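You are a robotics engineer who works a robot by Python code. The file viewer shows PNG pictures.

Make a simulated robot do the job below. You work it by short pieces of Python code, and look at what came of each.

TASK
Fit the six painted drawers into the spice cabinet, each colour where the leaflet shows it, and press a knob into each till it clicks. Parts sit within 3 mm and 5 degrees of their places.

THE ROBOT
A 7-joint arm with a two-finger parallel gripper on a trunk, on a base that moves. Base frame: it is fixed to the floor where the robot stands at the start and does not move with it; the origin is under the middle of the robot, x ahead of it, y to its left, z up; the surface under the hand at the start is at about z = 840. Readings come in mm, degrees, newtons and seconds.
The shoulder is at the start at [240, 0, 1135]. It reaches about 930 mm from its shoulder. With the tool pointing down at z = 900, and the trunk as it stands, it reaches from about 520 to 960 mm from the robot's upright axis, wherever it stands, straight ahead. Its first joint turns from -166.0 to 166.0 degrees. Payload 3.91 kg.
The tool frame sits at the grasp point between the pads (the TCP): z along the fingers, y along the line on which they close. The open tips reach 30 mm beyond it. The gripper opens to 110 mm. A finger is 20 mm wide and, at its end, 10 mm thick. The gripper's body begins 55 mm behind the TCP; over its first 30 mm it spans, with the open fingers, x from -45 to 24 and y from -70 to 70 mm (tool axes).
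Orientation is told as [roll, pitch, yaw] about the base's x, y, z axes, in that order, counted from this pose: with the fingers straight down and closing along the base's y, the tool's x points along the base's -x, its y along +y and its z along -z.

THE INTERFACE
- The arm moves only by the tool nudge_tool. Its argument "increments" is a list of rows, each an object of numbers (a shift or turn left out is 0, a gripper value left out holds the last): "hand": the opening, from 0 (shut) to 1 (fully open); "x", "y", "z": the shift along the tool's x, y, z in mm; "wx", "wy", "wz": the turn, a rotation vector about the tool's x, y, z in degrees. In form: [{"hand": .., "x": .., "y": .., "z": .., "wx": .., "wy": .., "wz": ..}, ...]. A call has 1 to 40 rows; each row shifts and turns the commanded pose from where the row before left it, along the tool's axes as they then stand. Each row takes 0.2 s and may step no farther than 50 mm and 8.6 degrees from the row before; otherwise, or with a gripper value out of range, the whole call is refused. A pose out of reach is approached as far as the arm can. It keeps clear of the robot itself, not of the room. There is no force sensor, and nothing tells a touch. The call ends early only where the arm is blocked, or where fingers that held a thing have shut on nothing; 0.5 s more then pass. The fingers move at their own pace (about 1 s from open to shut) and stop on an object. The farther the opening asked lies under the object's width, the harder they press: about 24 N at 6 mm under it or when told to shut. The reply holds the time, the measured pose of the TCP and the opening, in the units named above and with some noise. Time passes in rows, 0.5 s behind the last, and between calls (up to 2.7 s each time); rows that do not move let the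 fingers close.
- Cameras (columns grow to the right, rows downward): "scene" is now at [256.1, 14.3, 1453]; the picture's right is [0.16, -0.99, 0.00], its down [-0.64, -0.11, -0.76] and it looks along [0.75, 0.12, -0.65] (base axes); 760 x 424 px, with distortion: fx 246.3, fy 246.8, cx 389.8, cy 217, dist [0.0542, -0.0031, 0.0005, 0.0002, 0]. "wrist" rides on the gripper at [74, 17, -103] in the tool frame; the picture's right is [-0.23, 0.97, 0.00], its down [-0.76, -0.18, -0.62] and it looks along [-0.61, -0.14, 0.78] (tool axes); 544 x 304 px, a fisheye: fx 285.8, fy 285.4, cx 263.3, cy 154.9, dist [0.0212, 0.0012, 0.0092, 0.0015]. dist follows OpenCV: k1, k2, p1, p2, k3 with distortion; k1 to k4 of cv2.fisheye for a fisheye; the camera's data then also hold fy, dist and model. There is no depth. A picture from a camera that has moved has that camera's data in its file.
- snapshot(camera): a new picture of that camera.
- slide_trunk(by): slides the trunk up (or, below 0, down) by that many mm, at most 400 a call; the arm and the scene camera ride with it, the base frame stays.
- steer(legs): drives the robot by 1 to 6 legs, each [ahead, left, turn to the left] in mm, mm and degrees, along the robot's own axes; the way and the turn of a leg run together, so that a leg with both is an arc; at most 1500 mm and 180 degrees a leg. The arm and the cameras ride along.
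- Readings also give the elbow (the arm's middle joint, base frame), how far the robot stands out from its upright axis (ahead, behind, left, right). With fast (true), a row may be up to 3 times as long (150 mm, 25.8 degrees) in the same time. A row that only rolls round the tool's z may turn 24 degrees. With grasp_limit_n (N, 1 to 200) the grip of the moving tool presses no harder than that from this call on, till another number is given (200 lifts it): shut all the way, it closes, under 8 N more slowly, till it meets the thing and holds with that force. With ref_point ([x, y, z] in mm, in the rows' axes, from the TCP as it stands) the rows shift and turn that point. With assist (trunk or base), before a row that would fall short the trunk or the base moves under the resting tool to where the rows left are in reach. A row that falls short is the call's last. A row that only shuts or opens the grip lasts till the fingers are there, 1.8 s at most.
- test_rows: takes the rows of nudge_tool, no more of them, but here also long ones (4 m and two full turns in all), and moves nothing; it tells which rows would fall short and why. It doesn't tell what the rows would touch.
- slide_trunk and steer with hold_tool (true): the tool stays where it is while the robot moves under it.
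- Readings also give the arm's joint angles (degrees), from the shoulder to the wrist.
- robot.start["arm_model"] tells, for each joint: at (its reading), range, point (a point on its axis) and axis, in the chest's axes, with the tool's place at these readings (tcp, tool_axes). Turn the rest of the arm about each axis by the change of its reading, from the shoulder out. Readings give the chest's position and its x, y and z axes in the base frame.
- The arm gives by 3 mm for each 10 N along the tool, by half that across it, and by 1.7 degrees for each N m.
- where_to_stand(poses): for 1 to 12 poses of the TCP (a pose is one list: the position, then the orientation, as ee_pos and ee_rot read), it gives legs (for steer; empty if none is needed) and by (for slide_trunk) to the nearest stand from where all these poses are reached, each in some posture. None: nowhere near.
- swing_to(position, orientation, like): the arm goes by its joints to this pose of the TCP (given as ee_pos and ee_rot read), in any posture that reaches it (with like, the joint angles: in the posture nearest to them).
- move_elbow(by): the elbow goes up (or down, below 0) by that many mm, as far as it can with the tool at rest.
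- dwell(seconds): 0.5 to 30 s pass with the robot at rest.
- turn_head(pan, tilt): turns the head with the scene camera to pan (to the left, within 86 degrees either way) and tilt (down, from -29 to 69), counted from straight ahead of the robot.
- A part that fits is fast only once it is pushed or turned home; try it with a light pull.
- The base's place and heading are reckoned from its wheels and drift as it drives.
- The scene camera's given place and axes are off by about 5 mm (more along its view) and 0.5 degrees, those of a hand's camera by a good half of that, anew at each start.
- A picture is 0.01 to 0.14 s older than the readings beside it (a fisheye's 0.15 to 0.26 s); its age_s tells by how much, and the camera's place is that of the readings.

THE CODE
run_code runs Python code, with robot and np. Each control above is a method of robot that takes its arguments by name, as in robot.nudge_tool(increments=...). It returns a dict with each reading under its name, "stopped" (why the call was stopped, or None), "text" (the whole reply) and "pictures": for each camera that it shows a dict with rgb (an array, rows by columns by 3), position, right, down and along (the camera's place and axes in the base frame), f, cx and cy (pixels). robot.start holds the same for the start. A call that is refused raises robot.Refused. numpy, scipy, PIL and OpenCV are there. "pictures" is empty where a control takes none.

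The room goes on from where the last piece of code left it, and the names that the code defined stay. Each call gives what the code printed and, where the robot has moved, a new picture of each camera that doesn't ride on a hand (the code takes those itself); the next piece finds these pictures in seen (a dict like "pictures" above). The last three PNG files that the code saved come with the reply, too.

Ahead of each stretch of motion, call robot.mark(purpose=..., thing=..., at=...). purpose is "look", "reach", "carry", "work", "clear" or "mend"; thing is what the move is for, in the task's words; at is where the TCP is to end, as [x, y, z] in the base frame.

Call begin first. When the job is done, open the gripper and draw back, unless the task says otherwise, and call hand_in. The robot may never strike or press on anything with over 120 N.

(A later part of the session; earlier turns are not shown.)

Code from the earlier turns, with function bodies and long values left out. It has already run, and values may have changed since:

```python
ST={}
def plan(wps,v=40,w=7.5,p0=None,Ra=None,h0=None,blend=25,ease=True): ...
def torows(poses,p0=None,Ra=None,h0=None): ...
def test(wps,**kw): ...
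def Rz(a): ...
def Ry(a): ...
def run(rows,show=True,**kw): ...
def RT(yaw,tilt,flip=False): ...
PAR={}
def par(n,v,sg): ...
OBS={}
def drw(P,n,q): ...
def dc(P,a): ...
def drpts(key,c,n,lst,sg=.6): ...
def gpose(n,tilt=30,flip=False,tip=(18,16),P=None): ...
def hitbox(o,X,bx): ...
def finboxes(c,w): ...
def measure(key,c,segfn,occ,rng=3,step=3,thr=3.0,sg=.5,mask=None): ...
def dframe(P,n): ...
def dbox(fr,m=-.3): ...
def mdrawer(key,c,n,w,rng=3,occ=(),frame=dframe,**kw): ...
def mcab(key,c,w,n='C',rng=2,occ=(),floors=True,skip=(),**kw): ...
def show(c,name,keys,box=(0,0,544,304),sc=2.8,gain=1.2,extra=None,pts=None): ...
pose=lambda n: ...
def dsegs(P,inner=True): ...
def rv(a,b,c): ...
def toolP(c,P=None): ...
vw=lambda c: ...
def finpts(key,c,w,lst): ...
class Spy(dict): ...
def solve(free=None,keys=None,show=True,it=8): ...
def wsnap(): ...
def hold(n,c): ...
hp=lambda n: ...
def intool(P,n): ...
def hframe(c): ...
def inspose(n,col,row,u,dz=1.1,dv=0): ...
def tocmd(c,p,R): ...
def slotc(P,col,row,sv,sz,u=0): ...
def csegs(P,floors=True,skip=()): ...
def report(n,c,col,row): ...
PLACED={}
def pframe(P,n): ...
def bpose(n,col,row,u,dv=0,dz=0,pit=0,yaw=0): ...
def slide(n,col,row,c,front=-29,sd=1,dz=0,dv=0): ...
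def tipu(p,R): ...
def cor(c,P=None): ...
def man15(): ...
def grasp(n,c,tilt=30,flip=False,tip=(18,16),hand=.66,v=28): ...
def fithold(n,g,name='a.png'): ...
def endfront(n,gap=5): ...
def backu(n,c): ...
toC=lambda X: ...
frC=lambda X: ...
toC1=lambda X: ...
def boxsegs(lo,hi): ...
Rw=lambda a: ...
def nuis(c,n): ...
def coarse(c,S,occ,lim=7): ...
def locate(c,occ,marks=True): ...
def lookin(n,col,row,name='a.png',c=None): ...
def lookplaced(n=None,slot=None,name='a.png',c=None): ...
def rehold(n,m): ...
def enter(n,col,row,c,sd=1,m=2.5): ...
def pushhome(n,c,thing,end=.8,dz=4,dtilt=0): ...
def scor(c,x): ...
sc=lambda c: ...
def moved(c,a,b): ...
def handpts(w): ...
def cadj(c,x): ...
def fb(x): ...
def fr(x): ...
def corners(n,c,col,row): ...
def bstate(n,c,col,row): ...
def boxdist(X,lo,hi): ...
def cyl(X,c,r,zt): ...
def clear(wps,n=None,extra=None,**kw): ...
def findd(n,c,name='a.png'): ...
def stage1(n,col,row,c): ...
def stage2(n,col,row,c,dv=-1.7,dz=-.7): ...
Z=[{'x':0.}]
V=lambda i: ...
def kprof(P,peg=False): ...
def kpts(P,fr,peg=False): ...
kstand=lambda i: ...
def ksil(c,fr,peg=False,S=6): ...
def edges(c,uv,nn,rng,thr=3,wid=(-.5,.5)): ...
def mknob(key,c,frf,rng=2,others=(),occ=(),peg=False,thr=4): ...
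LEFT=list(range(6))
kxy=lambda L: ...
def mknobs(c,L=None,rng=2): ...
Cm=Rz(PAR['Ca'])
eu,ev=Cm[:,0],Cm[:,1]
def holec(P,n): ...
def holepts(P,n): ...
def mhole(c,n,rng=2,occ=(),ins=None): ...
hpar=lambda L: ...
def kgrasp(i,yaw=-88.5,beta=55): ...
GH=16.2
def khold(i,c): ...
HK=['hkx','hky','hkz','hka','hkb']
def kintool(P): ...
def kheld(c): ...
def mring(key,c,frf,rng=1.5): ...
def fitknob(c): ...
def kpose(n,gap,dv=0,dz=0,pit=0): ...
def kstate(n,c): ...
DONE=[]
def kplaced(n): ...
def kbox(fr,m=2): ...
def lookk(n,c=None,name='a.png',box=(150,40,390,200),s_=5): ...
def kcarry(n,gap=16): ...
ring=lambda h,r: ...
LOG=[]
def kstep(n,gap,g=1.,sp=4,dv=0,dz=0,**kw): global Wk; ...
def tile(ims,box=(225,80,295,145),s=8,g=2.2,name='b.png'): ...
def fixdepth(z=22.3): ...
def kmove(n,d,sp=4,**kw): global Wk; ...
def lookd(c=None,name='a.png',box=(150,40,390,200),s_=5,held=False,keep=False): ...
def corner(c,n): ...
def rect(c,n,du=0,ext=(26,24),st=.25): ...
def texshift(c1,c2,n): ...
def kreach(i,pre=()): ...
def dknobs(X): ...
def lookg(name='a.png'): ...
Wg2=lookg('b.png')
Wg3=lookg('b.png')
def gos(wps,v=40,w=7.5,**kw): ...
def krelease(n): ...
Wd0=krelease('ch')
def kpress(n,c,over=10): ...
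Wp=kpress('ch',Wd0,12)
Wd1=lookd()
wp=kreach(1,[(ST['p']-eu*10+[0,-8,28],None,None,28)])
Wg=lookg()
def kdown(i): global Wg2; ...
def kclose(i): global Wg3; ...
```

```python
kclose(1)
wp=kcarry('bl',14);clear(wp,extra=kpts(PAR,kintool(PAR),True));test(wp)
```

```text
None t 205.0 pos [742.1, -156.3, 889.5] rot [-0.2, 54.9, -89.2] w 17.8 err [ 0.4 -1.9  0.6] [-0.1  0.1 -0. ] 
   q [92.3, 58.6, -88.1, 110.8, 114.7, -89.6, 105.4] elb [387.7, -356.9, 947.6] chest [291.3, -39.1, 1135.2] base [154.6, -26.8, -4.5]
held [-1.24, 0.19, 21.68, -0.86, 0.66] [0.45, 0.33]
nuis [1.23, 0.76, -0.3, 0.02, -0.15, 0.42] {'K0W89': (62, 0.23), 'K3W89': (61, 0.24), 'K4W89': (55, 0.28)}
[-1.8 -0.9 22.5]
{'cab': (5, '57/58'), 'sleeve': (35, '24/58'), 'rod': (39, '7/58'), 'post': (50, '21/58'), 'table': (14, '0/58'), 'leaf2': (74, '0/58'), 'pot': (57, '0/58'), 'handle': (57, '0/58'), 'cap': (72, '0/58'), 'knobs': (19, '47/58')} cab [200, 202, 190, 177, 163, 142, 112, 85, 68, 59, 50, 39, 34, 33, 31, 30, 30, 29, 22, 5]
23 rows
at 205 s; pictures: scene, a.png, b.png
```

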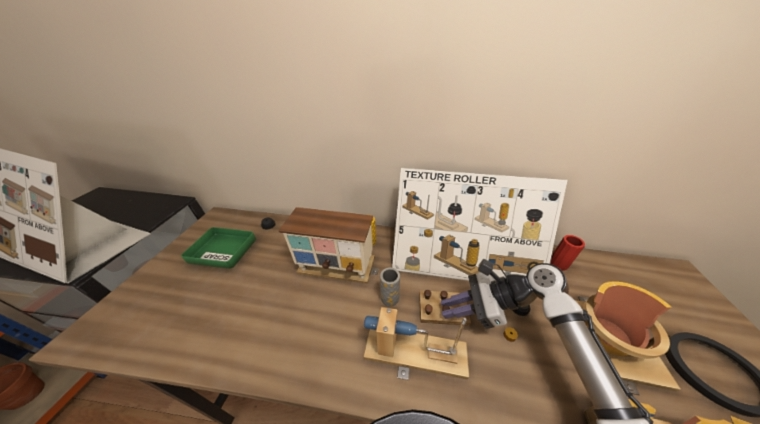

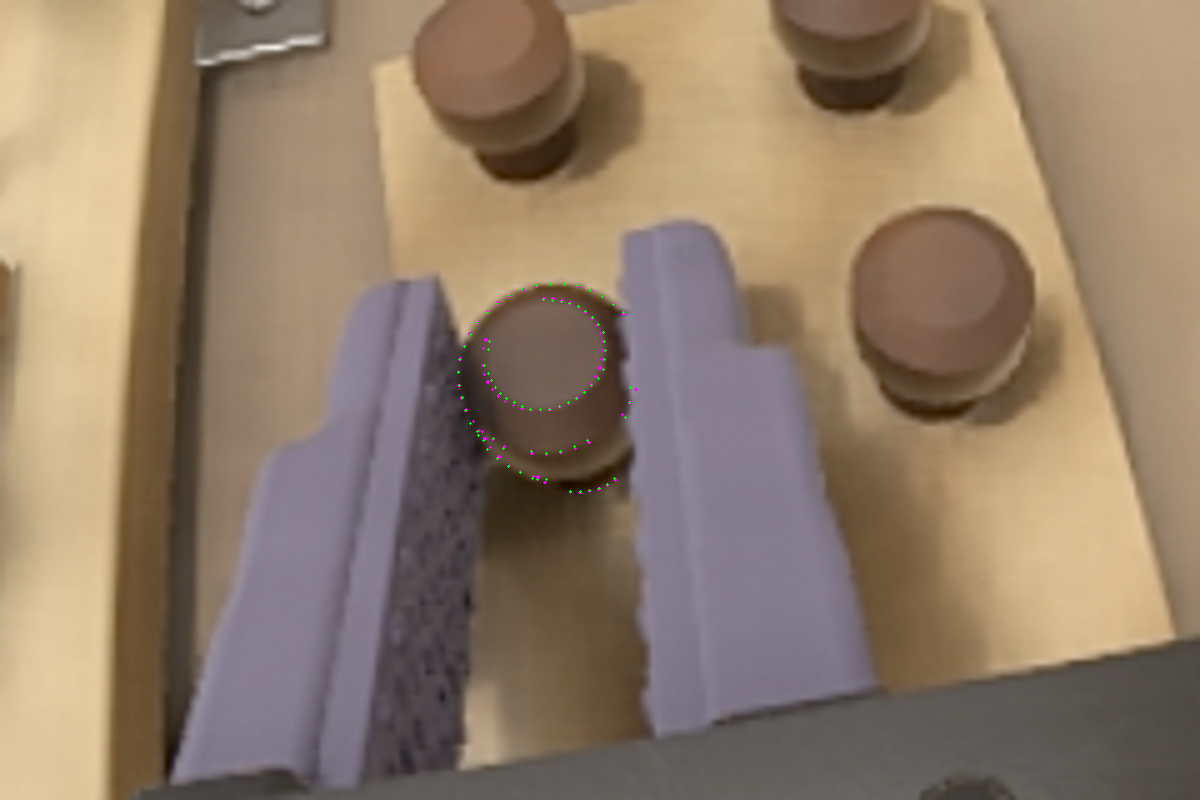

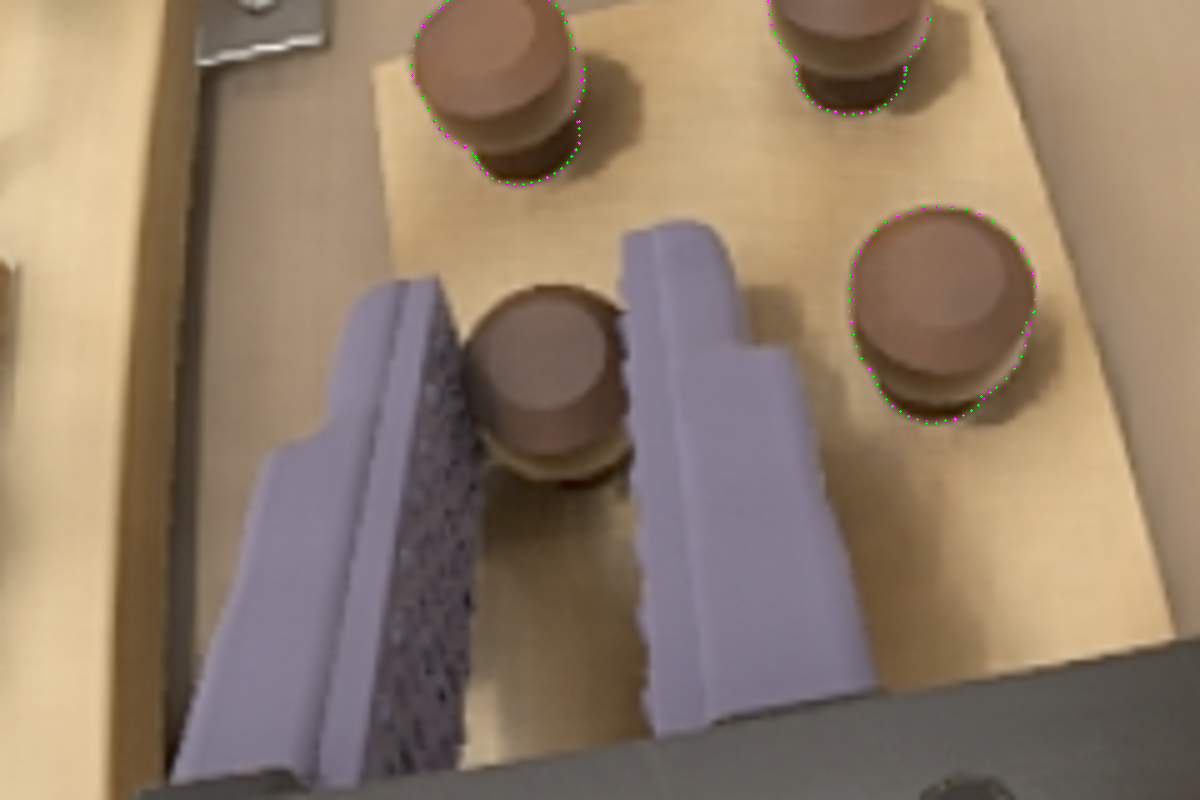

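```python
def kcarry(n,gap=13,dv=2.,dz=.5):
    p,R=kpose(n,gap,dv,dz);p0=ST['p'];Rg=ST['R'];zt=1020+25*PLACED[n][1]
    return [(p0+[0,0,14],Rg,None,7),(p0+[0,-3,45],Rg,None,22),([758,p0[1]+35,1000],RT(-72,-36)),([760,15,zt],RT(-38,0)),(p-eu*26+[0,0,22],Cm@Ry(6)@Cm.T@Rz(-5)@R),(p-eu*10,R,None,22),(p,R,None,10)]
par('hkz',22.2,.05);par('hkx',-1.55,2);par('hka',0,1)
wp=kcarry('bl',14)
robot.mark(purpose='carry',thing='knob for the blue drawer',at=kpose('bl',0)[0].round().tolist())
gos(wp,v=44,w=8)
Wk=lookk('bl');print('lag',Cm.T@(ST['p']-toolP(Wk)[0]));_=lookd(Wk,'b.png',(20,60,260,220),held=True)
```

```text
None t 209.9 pos [792.3, 246.7, 933.5] rot [0.2, -35.3, -4.8] w 17.8 err [-1.3 -1.6 -1.1] [ 0.2  0.3 -0.3] 
   q [7.4, 100.3, -101.4, 121.2, 60.5, -90.1, 116.9] elb [743.6, -89.2, 1192.2] chest [291.3, -39.1, 1134.7] base [154.6, -26.8, -4.5]
held [-1.52, 0.15, 22.19, -1.7, 0.02] [0.38, 0.39]
nuis [0.14, 0.79, -0.16, -0.02, 0.01, 0.03] []
gap 15.17  tip v,z -0.16 -1.09  flange v,z 0.11 -1.14  yaw,pitch -2.0 0.4
lag [1.1 1.3 1.7]
ye gap 0.24 n 79 rms 0.30
ch gap 0.22 n 54 rms 0.47
nuis [0.14, 0.79, -0.16, -0.02, 0.01, 0.03] []
at 210 s; pictures: scene, a.png, b.png
```

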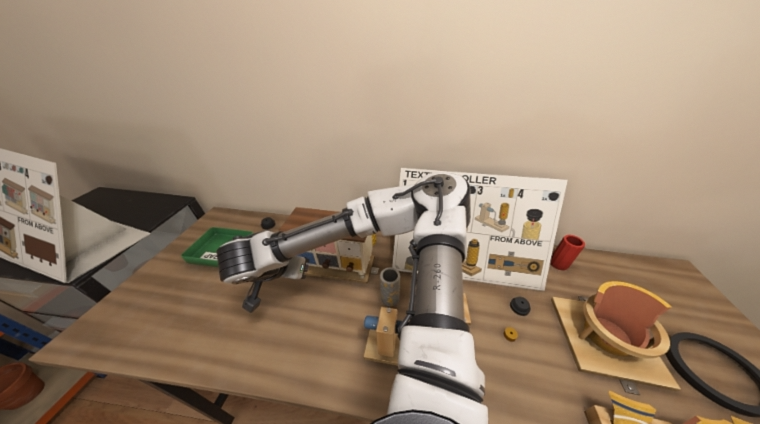

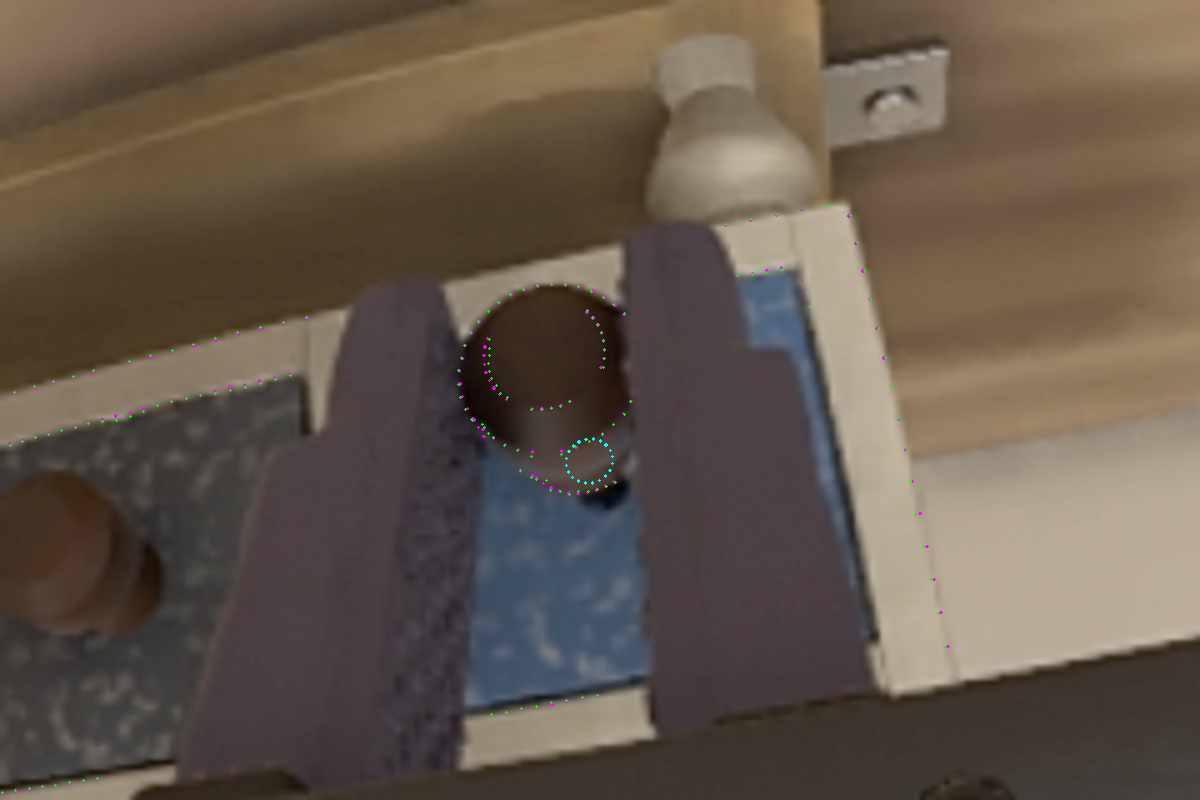

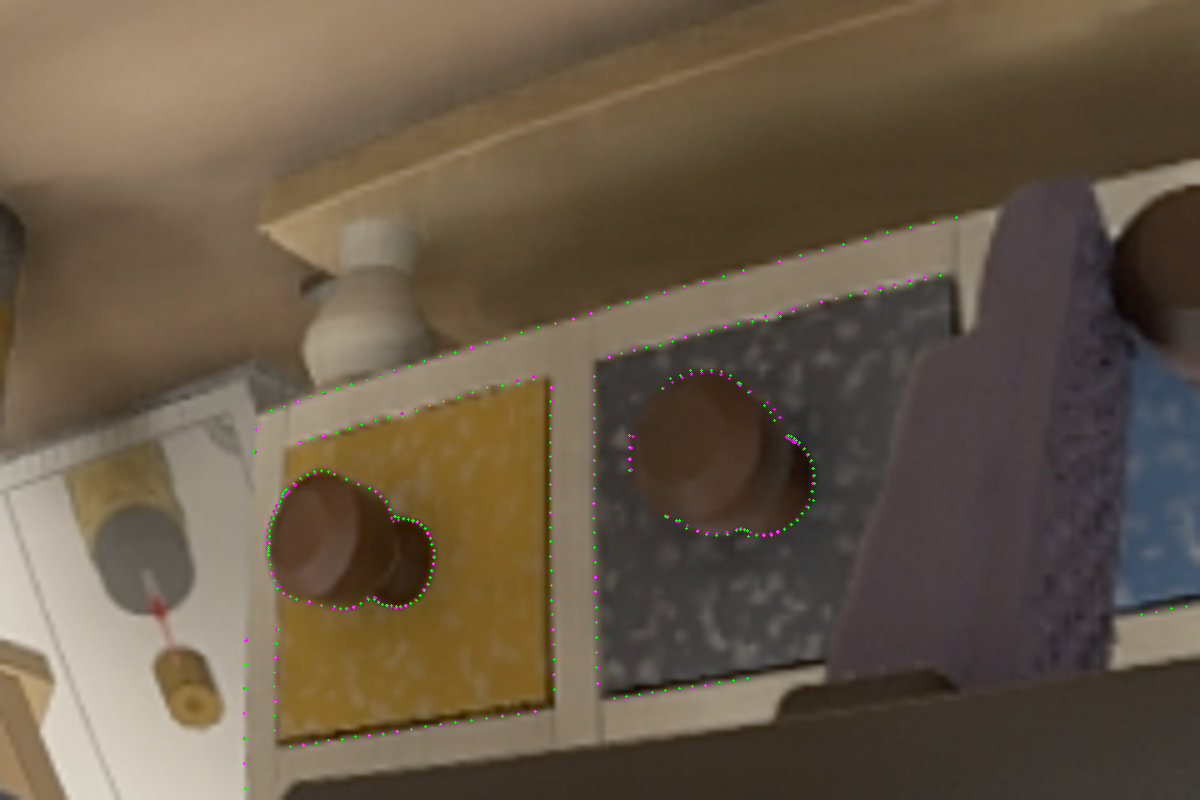

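```python
show(Wk,'b.png',[],(245,115,295,155),20,gain=2,pts=holepts(PAR,'bl'))
gos([(*tocmd(Wk,*kpose('bl',10.5,.2,-.1)),None,4)],w=1.5)
Wk=lookk('bl');print('lag',Cm.T@(ST['p']-toolP(Wk)[0]))
```

```text
None t 211.0 pos [796.8, 246.0, 933.8] rot [-0.2, -35.3, -2.2] w 17.5 err [-1.5 -1.  -2.1] [-0.1 -0.   0.1] 
   q [8.4, 100.5, -101.2, 121.2, 60.3, -88.6, 113.9] elb [745.4, -92.0, 1194.8] chest [291.3, -39.1, 1134.7] base [154.6, -26.8, -4.5]
held [-1.51, 0.14, 22.2, -1.35, -0.46] [0.4, 0.44]
nuis [-0.14, -0.51, 0.6, -0.01, 0.01, -0.04] []
gap 10.58  tip v,z 0.29 1.05  flange v,z 0.20 0.95  yaw,pitch 0.7 0.7
lag [1.2 1.5 0.9]
at 211 s; pictures: scene, b.png, a.png
```

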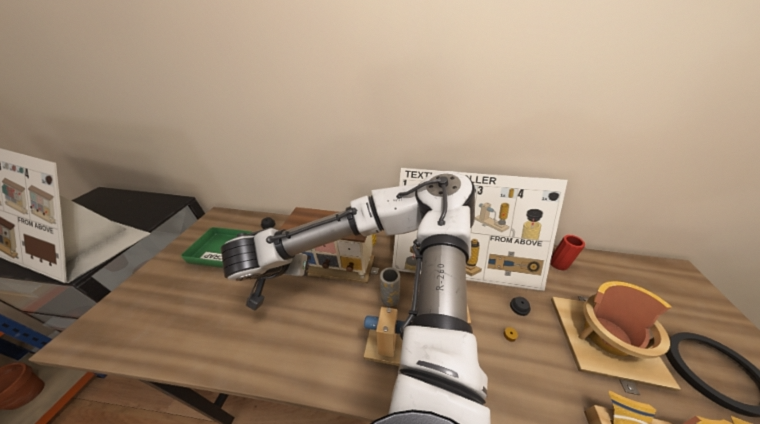

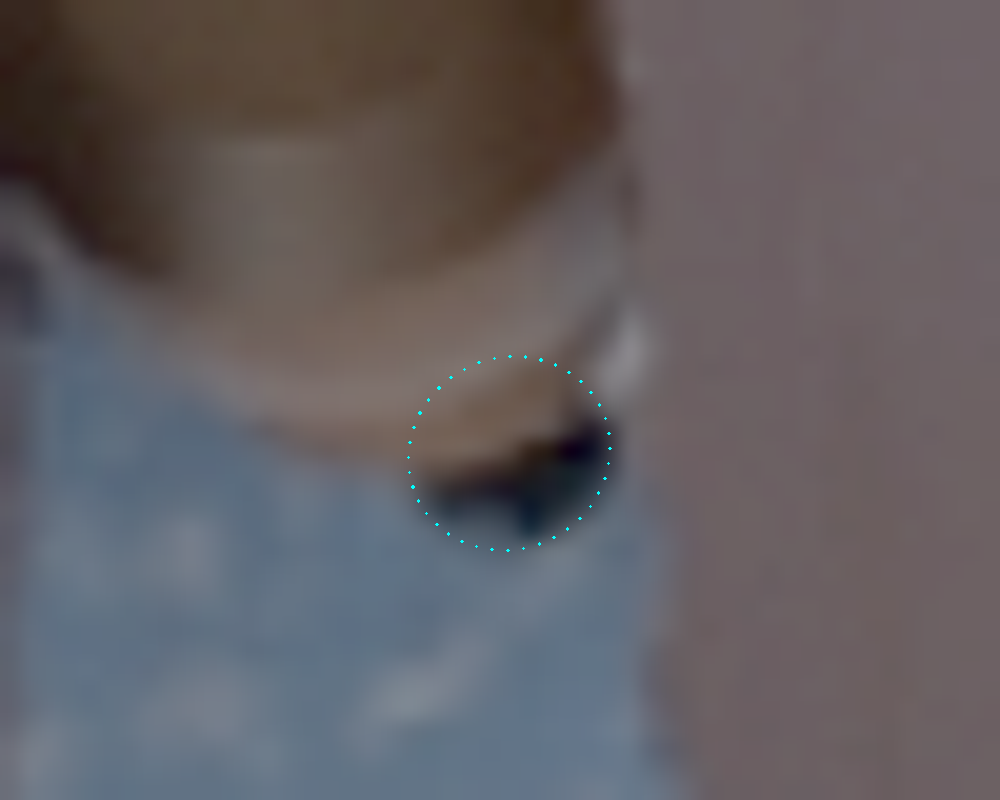

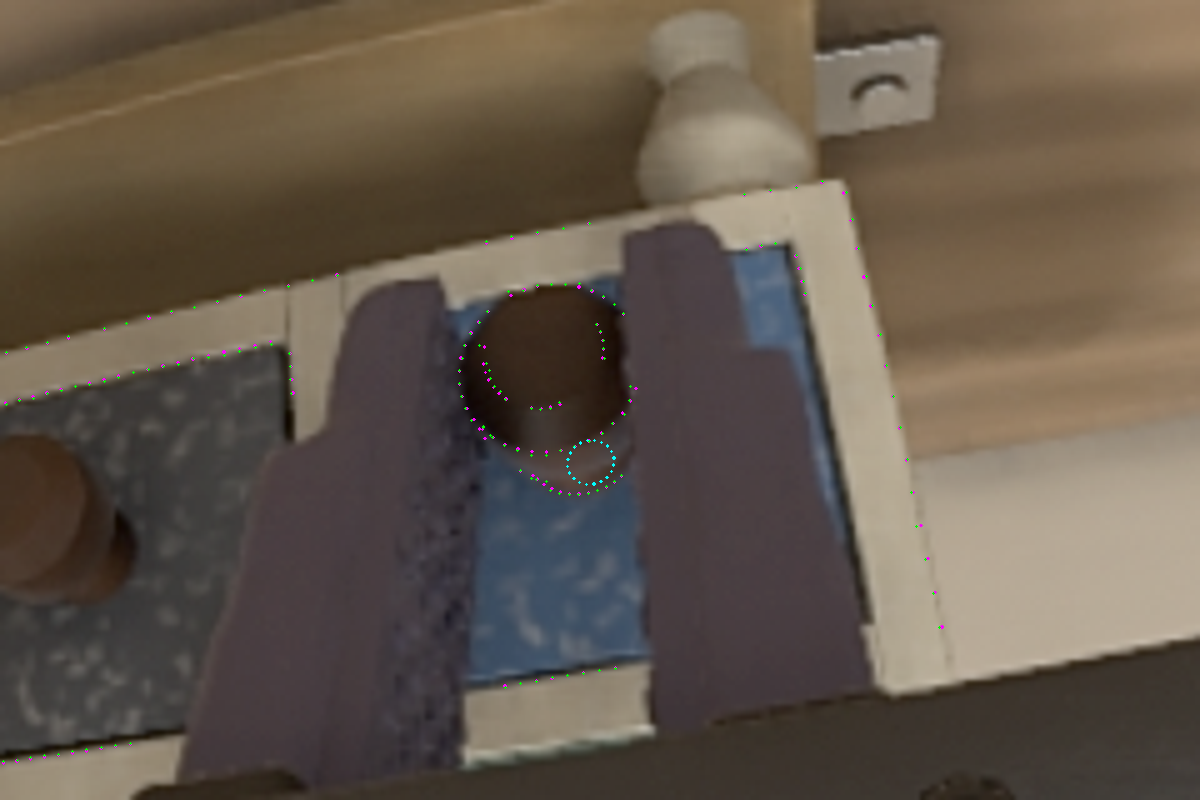

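```python
Wpre=Wk
robot.mark(purpose='work',thing='knob of the blue drawer',at=(ST['p']+eu*10.5).round().tolist())
kmove('bl',[2.2,-.1,-1.1],sp=3)
```

```text
None t 212.1 pos [798.2, 245.5, 933.9] rot [-0.3, -35.2, -2.2] w 17.5 err [-2.3 -1.2 -0.9] [-0.1  0.1  0.1] 
   q [8.5, 100.4, -101.1, 120.9, 60.4, -88.5, 113.6] elb [742.7, -91.5, 1190.9] chest [291.2, -39.1, 1134.7] base [154.5, -26.8, -4.5]
held [-1.48, 0.15, 22.19, -1.2, -0.44] [0.45, 0.51]
nuis [0.4, 0.89, -0.04, 0.03, -0.0, -0.01] []
gap 8.78  tip v,z 0.49 0.66  flange v,z 0.38 0.56  yaw,pitch 0.8 0.7
cmd [ 2.2 -0.1 -1.1] read [ 1.4 -0.4  0.1] seen [ 1.8  0.1 -0.3] lag [1.6 1.2 0.1]
at 212 s; pictures: scene, a.png, b.png
```

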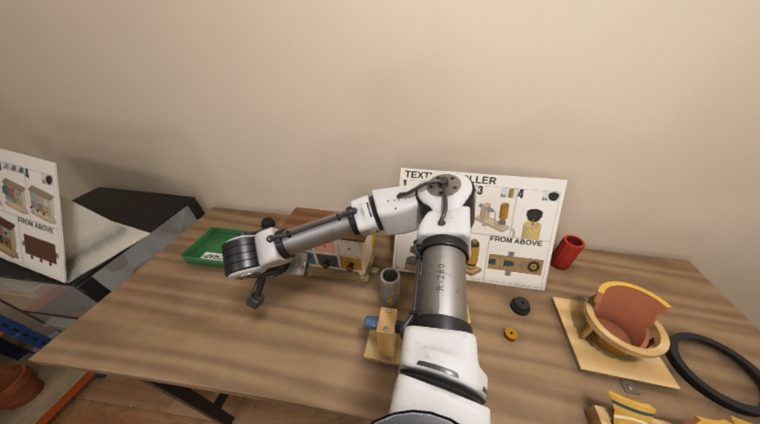

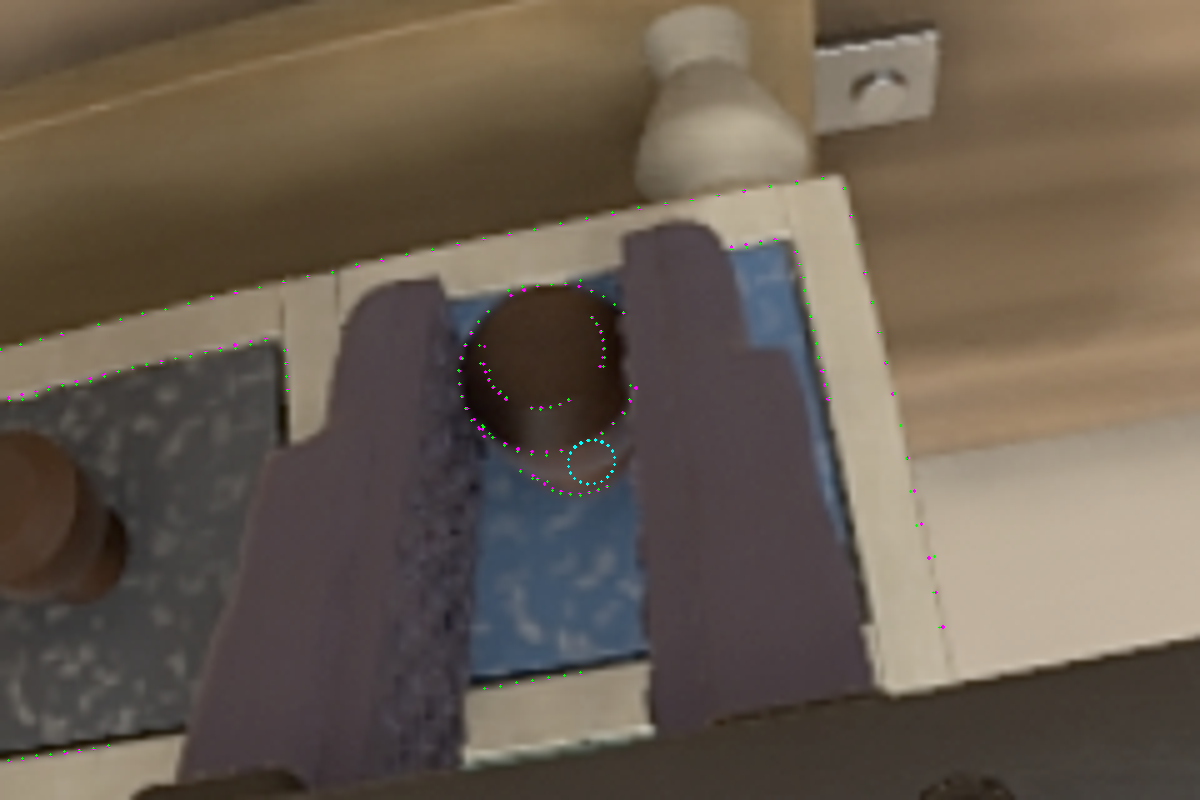

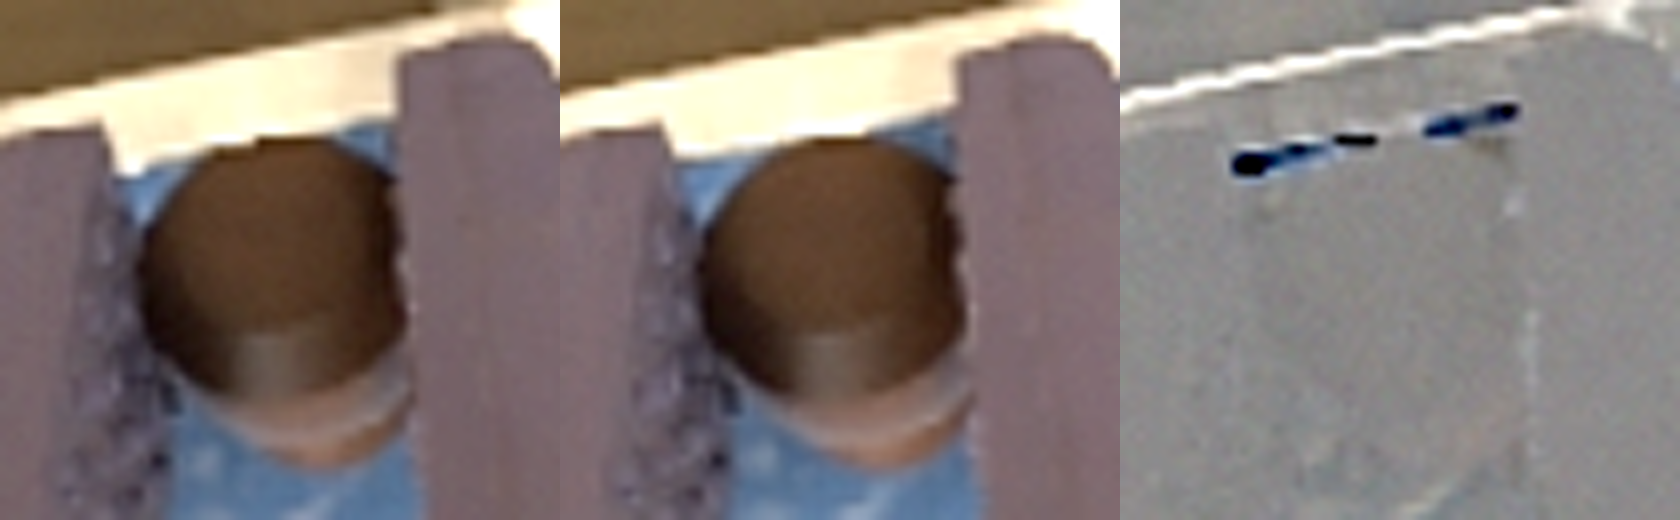

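```python
def kpush(n,d1,du,sp=3):
    global Wk
    t0=toolP(Wk)[0];A=Wk['rgb'].astype(float);p1=ST['p']+Cm@d1
    gos([(p1,None,None,2),(p1+eu*du,None,None,sp)]);Wk=lookk(n)
    print('seen',(Cm.T@(toolP(Wk)[0]-t0)).round(2),'lag',(Cm.T@(ST['p']-toolP(Wk)[0])).round(2));LOG.append((n,du,Wk))
    B=Wk['rgb'].astype(float);tile([A,B,50+(B-A)*1.5])
kpush('bl',[1,-.35,-.7],6)
```

```text
None t 213.4 pos [801.9, 245.4, 934.8] rot [-0.3, -34.9, -2.1] w 17.5 err [-5.6 -0.5  0.7] [-0.1  0.4  0.2] 
   q [8.7, 100.3, -101.0, 120.4, 60.5, -88.1, 112.7] elb [745.8, -94.0, 1193.1] chest [290.7, -39.5, 1134.2] base [154.5, -26.8, -4.5]
held [-1.47, 0.13, 22.19, -1.35, -0.94] [0.38, 0.38]
nuis [-0.1, 0.03, -0.04, -0.0, 0.01, 0.01] []
gap 5.70  tip v,z 0.30 0.61  flange v,z 0.19 0.50  yaw,pitch 0.7 0.8
seen [ 3.2 -0.2 -0. ] lag [ 5.4  1.  -0.6]
at 213 s; pictures: scene, a.png, b.png
```

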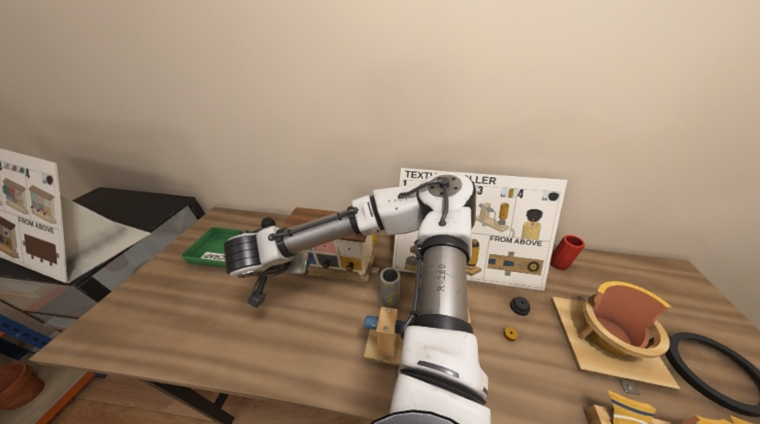

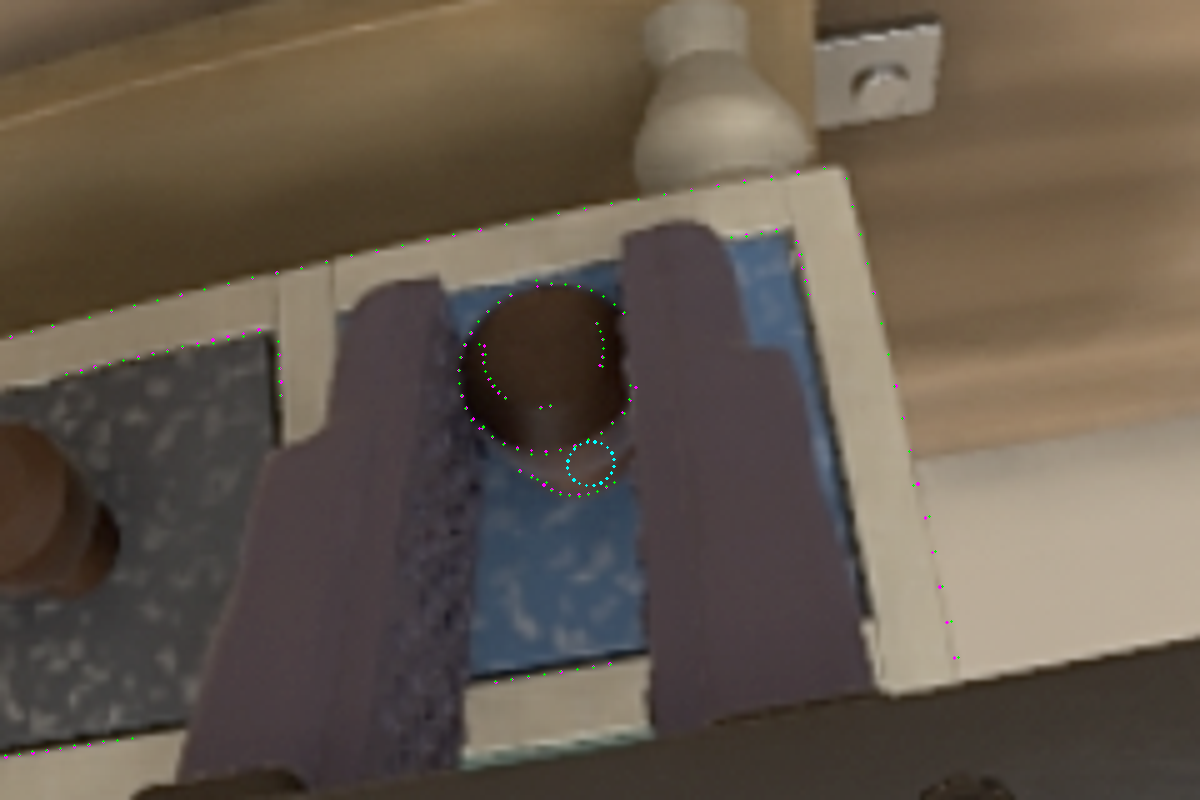

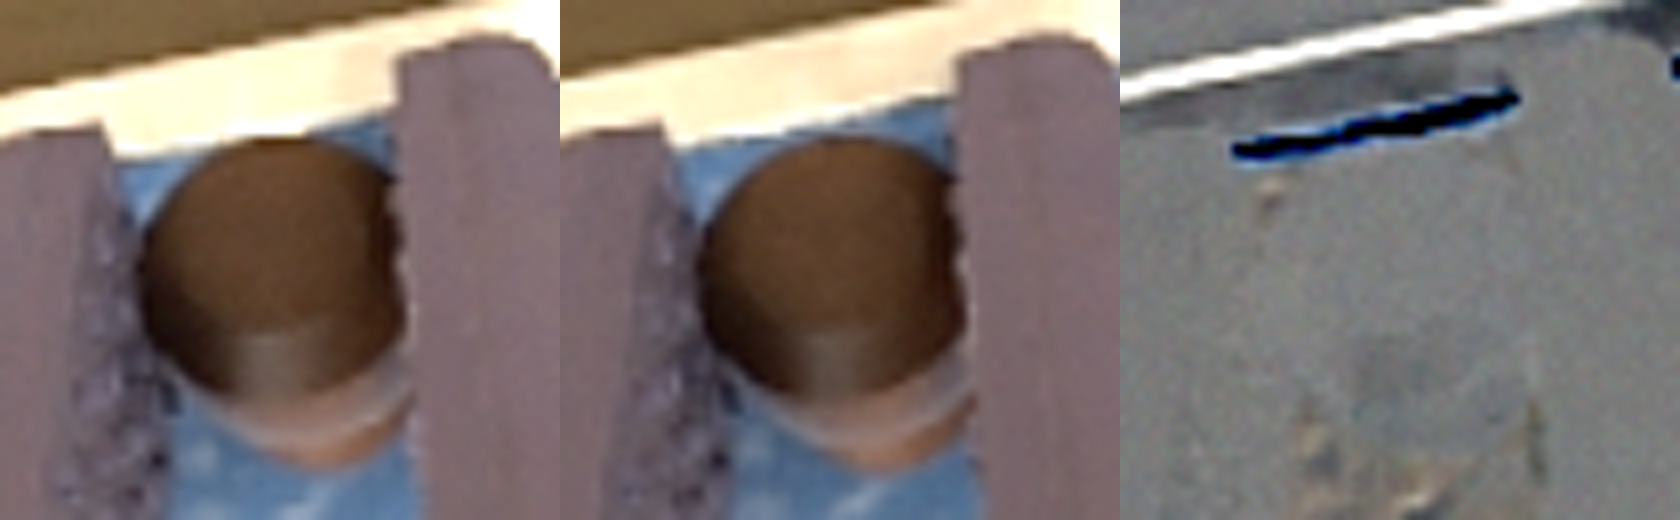

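```python
kmove('bl',[7,0,.2],sp=3)
```

```text
None t 214.7 pos [804.6, 244.8, 933.6] rot [-0.4, -34.5, -2.2] w 17.5 err [-9.9 -0.5 -0.7] [-0.2  0.8 -0. ] 
   q [8.8, 100.2, -101.3, 119.6, 60.7, -87.5, 112.1] elb [745.0, -96.3, 1191.3] chest [290.3, -38.3, 1135.2] base [154.5, -26.8, -4.5]
held [-1.44, 0.13, 22.2, -0.72, -1.56] [0.32, 0.42]
nuis [1.27, 0.34, -0.11, 0.01, -0.03, 0.01] []
gap 1.66  tip v,z 0.62 0.71  flange v,z 0.43 0.55  yaw,pitch 1.3 1.2
cmd [7.  0.  0.2] read [ 2.7 -0.4 -1.2] seen [4.2 0.1 0. ] lag [ 8.2  0.9 -0.4]
at 215 s; pictures: scene, a.png, b.png
```

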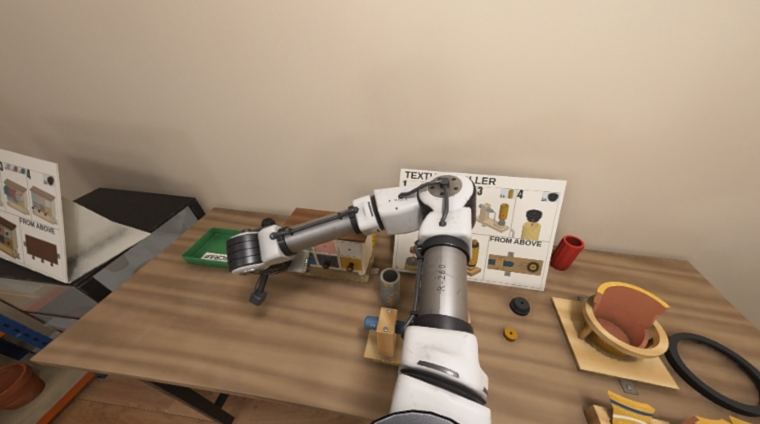

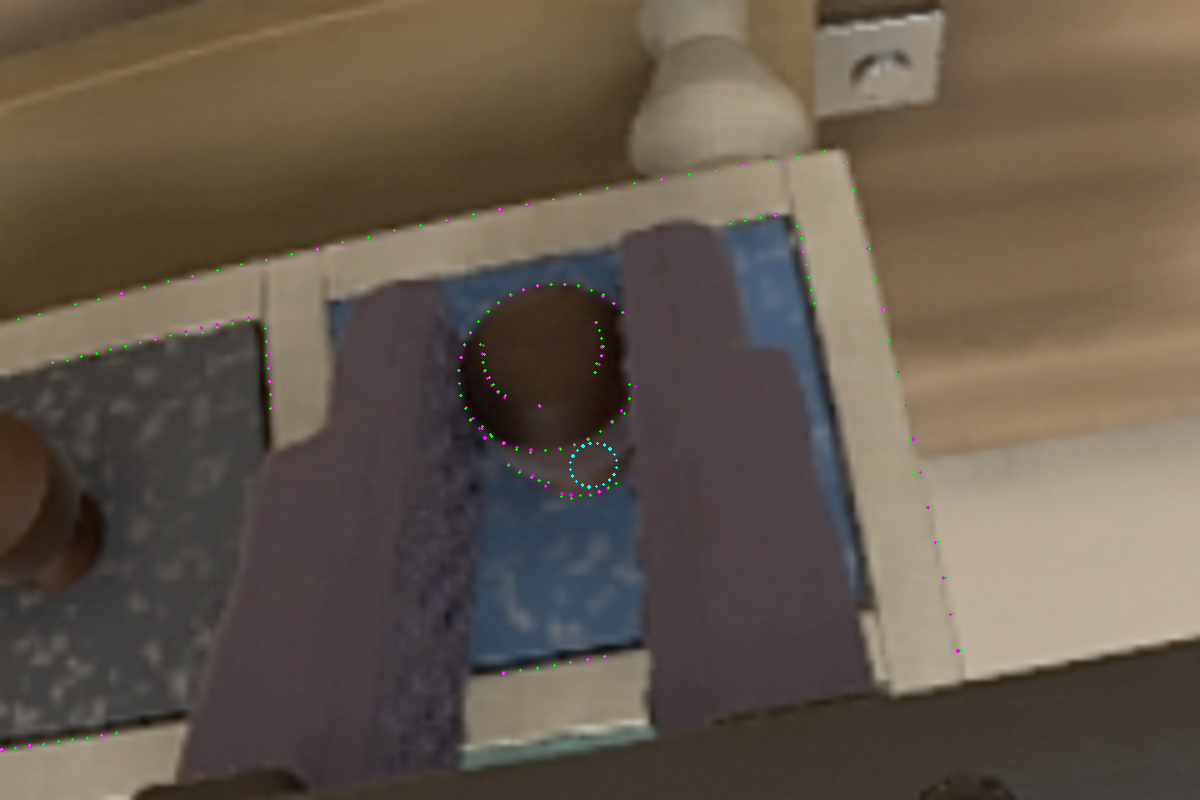

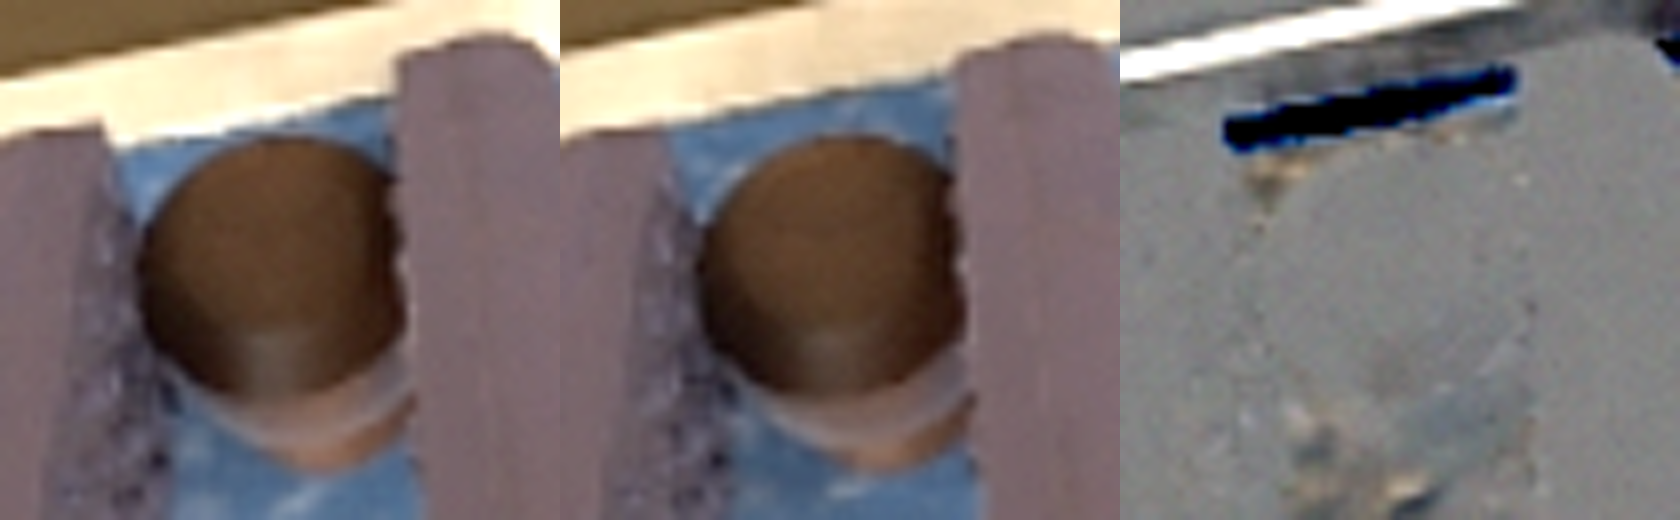

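```python
Wseat=Wk
kmove('bl',[-13,0,0],sp=7);_=texshift(Wpre,Wk,'bl')
```

```text
None t 216.0 pos [800.4, 245.9, 933.7] rot [-0.2, -35.5, -2.3] w 17.5 err [-1.1 -0.4 -0.6] [-0.1 -0.2  0. ] 
   q [8.6, 100.0, -101.4, 120.8, 59.5, -88.5, 113.5] elb [743.6, -95.2, 1192.8] chest [291.7, -38.5, 1134.4] base [154.6, -26.8, -4.5]
held [-1.46, 0.14, 22.2, -0.69, -1.38] [0.32, 0.48]
nuis [1.38, -0.42, -0.57, 0.0, -0.02, 0.0] []
gap 5.25  tip v,z 0.26 0.70  flange v,z 0.08 0.43  yaw,pitch 1.3 1.9
cmd [-13.   0.   0.] read [-4.3  0.8  0.1] seen [-3.9 -0.4 -0.6] lag [-0.9  1.3  0.2]
ncc 0.86 dv -0.46 dz -1.19  => du -4.17 [-155.   14.   60.] 16.0
at 216 s; pictures: scene, a.png, b.png
```

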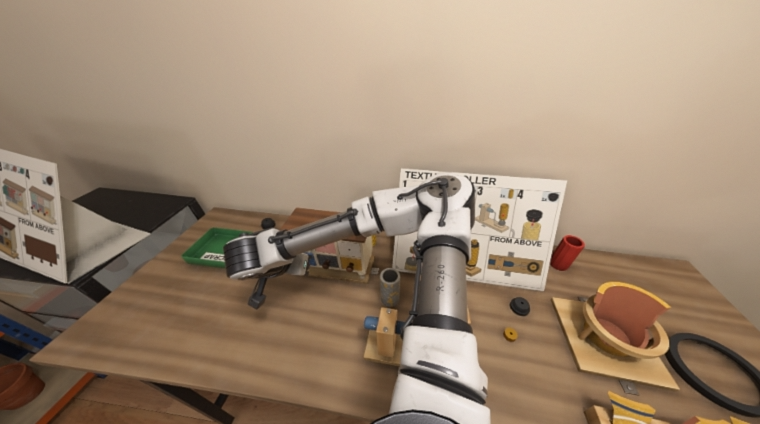

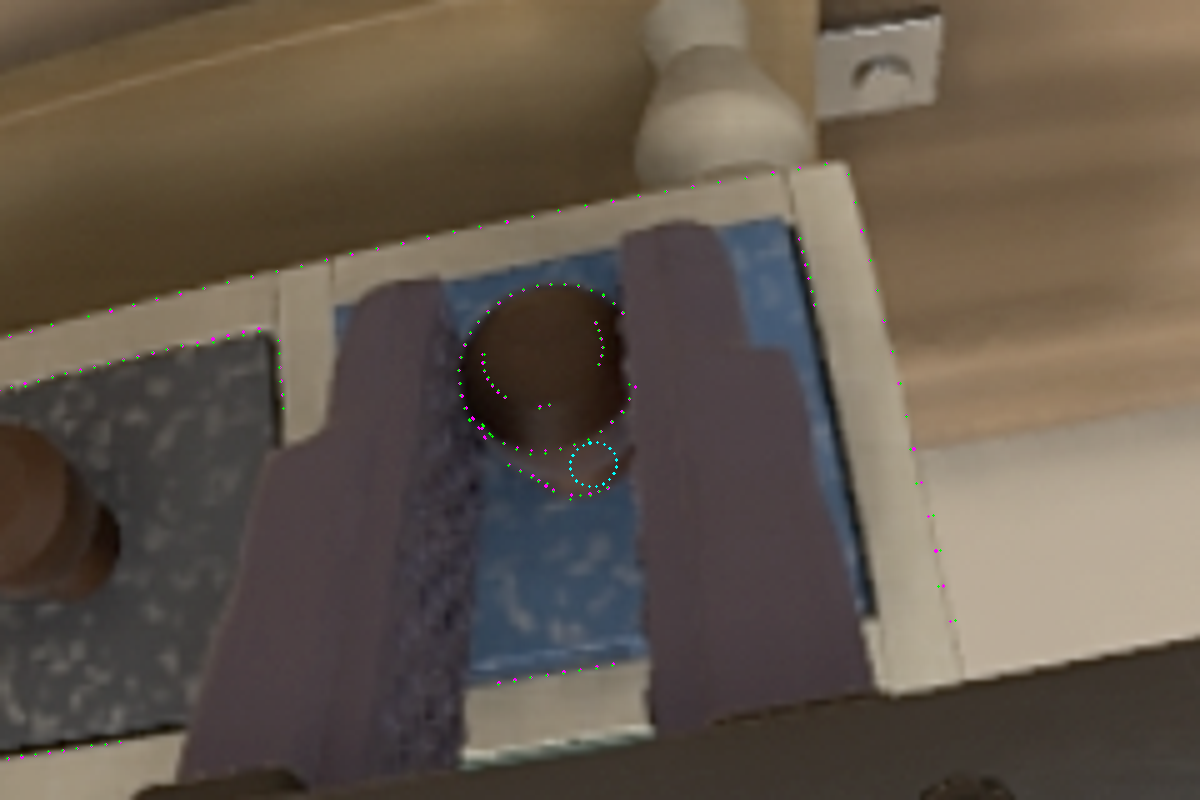

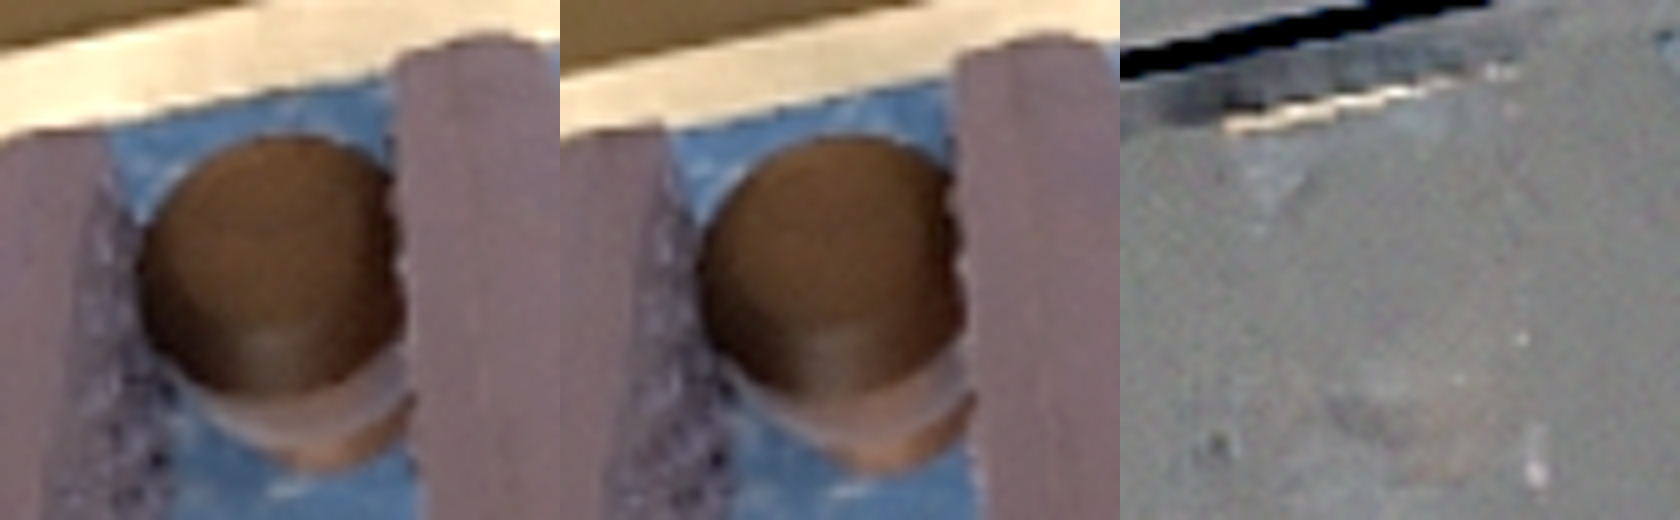

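```python
def kfinish(n,name,over=11):
    global Wp,Wd1
    cc=corner(Wk,n);lag0=Cm.T@(ST['p']-toolP(Wk)[0]);p0=ST['p'].copy();top=-(23.2+max(Wk['st'][0],1));print('corner',cc,lag0)
    run([{'hand':.22}],show=False)
    pb=p0+Cm@[top-4.5-cc[0]-lag0[0],-cc[1]-.7,-cc[2]]
    run(torows(plan([(pb,None,None,14)]))+[{'hand':0.0}],show=False)
    DONE.append(n);par('g'+n,.5,3)
    gos([(pb+eu*(-23.95+over-(top-4.5)),None,None,5)])
    Wp=wsnap();ck=locate(Wp,[kbox(kplaced(m)(PAR)) for m in DONE],False);print('corner',corner(Wp,n).round(2).tolist(),'lag',Cm.T@(ST['p']-toolP(Wp)[0]))
    for k in ck:OBS.pop(k)
def kleave(n,name):
    global Wd1
    robot.mark(purpose='clear',thing='knob of the %s drawer'%name,at=(ST['p']-eu*24).round().tolist())
    gos([(ST['p']-eu*15,None,None,15),(ST['p']-eu*24,None,.27,8)])
    Wd1=lookd();_=texshift(Wpre,Wd1,n)
kfinish('bl','blue')
```

```text
corner [-10.3  -0.   -1.7] [-0.9  1.3  0.2]
None t 220.2 pos [789.3, 246.3, 935.0] rot [-0.4, -34.1, -1.8] w 0.0 err [-10.4   0.5  -1. ] [-0.2  1.2  0.4] 
   q [8.3, 100.8, -100.7, 121.5, 62.0, -88.3, 113.7] elb [746.3, -92.9, 1192.9] chest [289.4, -38.2, 1134.8] base [154.4, -26.8, -4.5]
corner [-23.76, 1.36, 0.11] lag [10.3 -0.6 -0.6]
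at 220 s; pictures: scene
```

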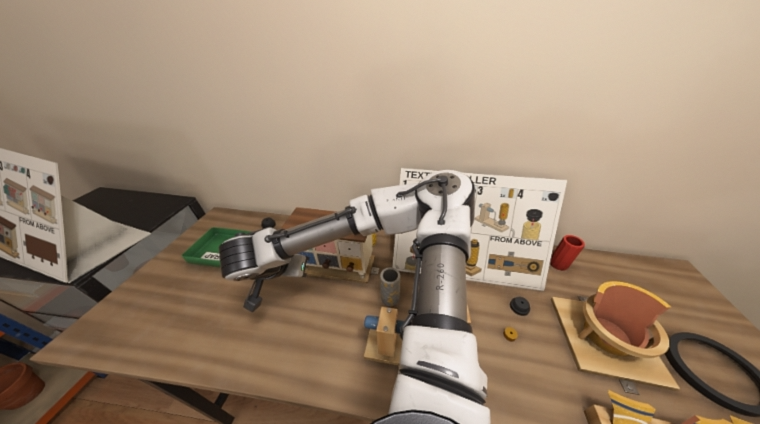

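```python
gos([(ST['p']+eu*2.5,None,None,4)])
Wp=wsnap();ck=locate(Wp,[kbox(kplaced(m)(PAR)) for m in DONE],False);print('corner',corner(Wp,'bl').round(2).tolist(),'lag',Cm.T@(ST['p']-toolP(Wp)[0]))
for k in ck:OBS.pop(k)
kleave('bl','blue')
```

```text
None t 221.1 pos [789.5, 245.8, 934.8] rot [-0.3, -33.7, -1.6] w 0.0 err [-12.7   0.2  -1.2] [-0.1  1.6  0.7] 
   q [8.5, 100.7, -100.6, 121.5, 62.2, -88.0, 113.3] elb [744.5, -92.0, 1192.2] chest [289.2, -38.2, 1134.8] base [154.5, -26.8, -4.5]
corner [-23.48, 0.82, -0.14] lag [12.4  0.  -0.5]
None t 222.4 pos [775.5, 246.9, 934.8] rot [0.0, -35.1, -2.4] w 30.2 err [-2.8 -0.5 -1.2] [0.1 0.2 0. ] 
   q [7.4, 100.9, -101.2, 123.6, 61.0, -89.9, 117.0] elb [743.2, -88.7, 1196.3] chest [291.3, -38.0, 1135.8] base [154.6, -26.8, -4.5]
ye gap 0.59 n 79 rms 0.30
ch gap 0.79 n 28 rms 0.29
bl gap 0.35 n 34 rms 0.69
nuis [0.79, 0.1, 0.64, -0.02, -0.01, 0.04] []
ncc 0.94 dv 1.51 dz -0.29  => du -1.11 [-180.   14.   63.] 16.0
at 222 s; pictures: scene, a.png
```

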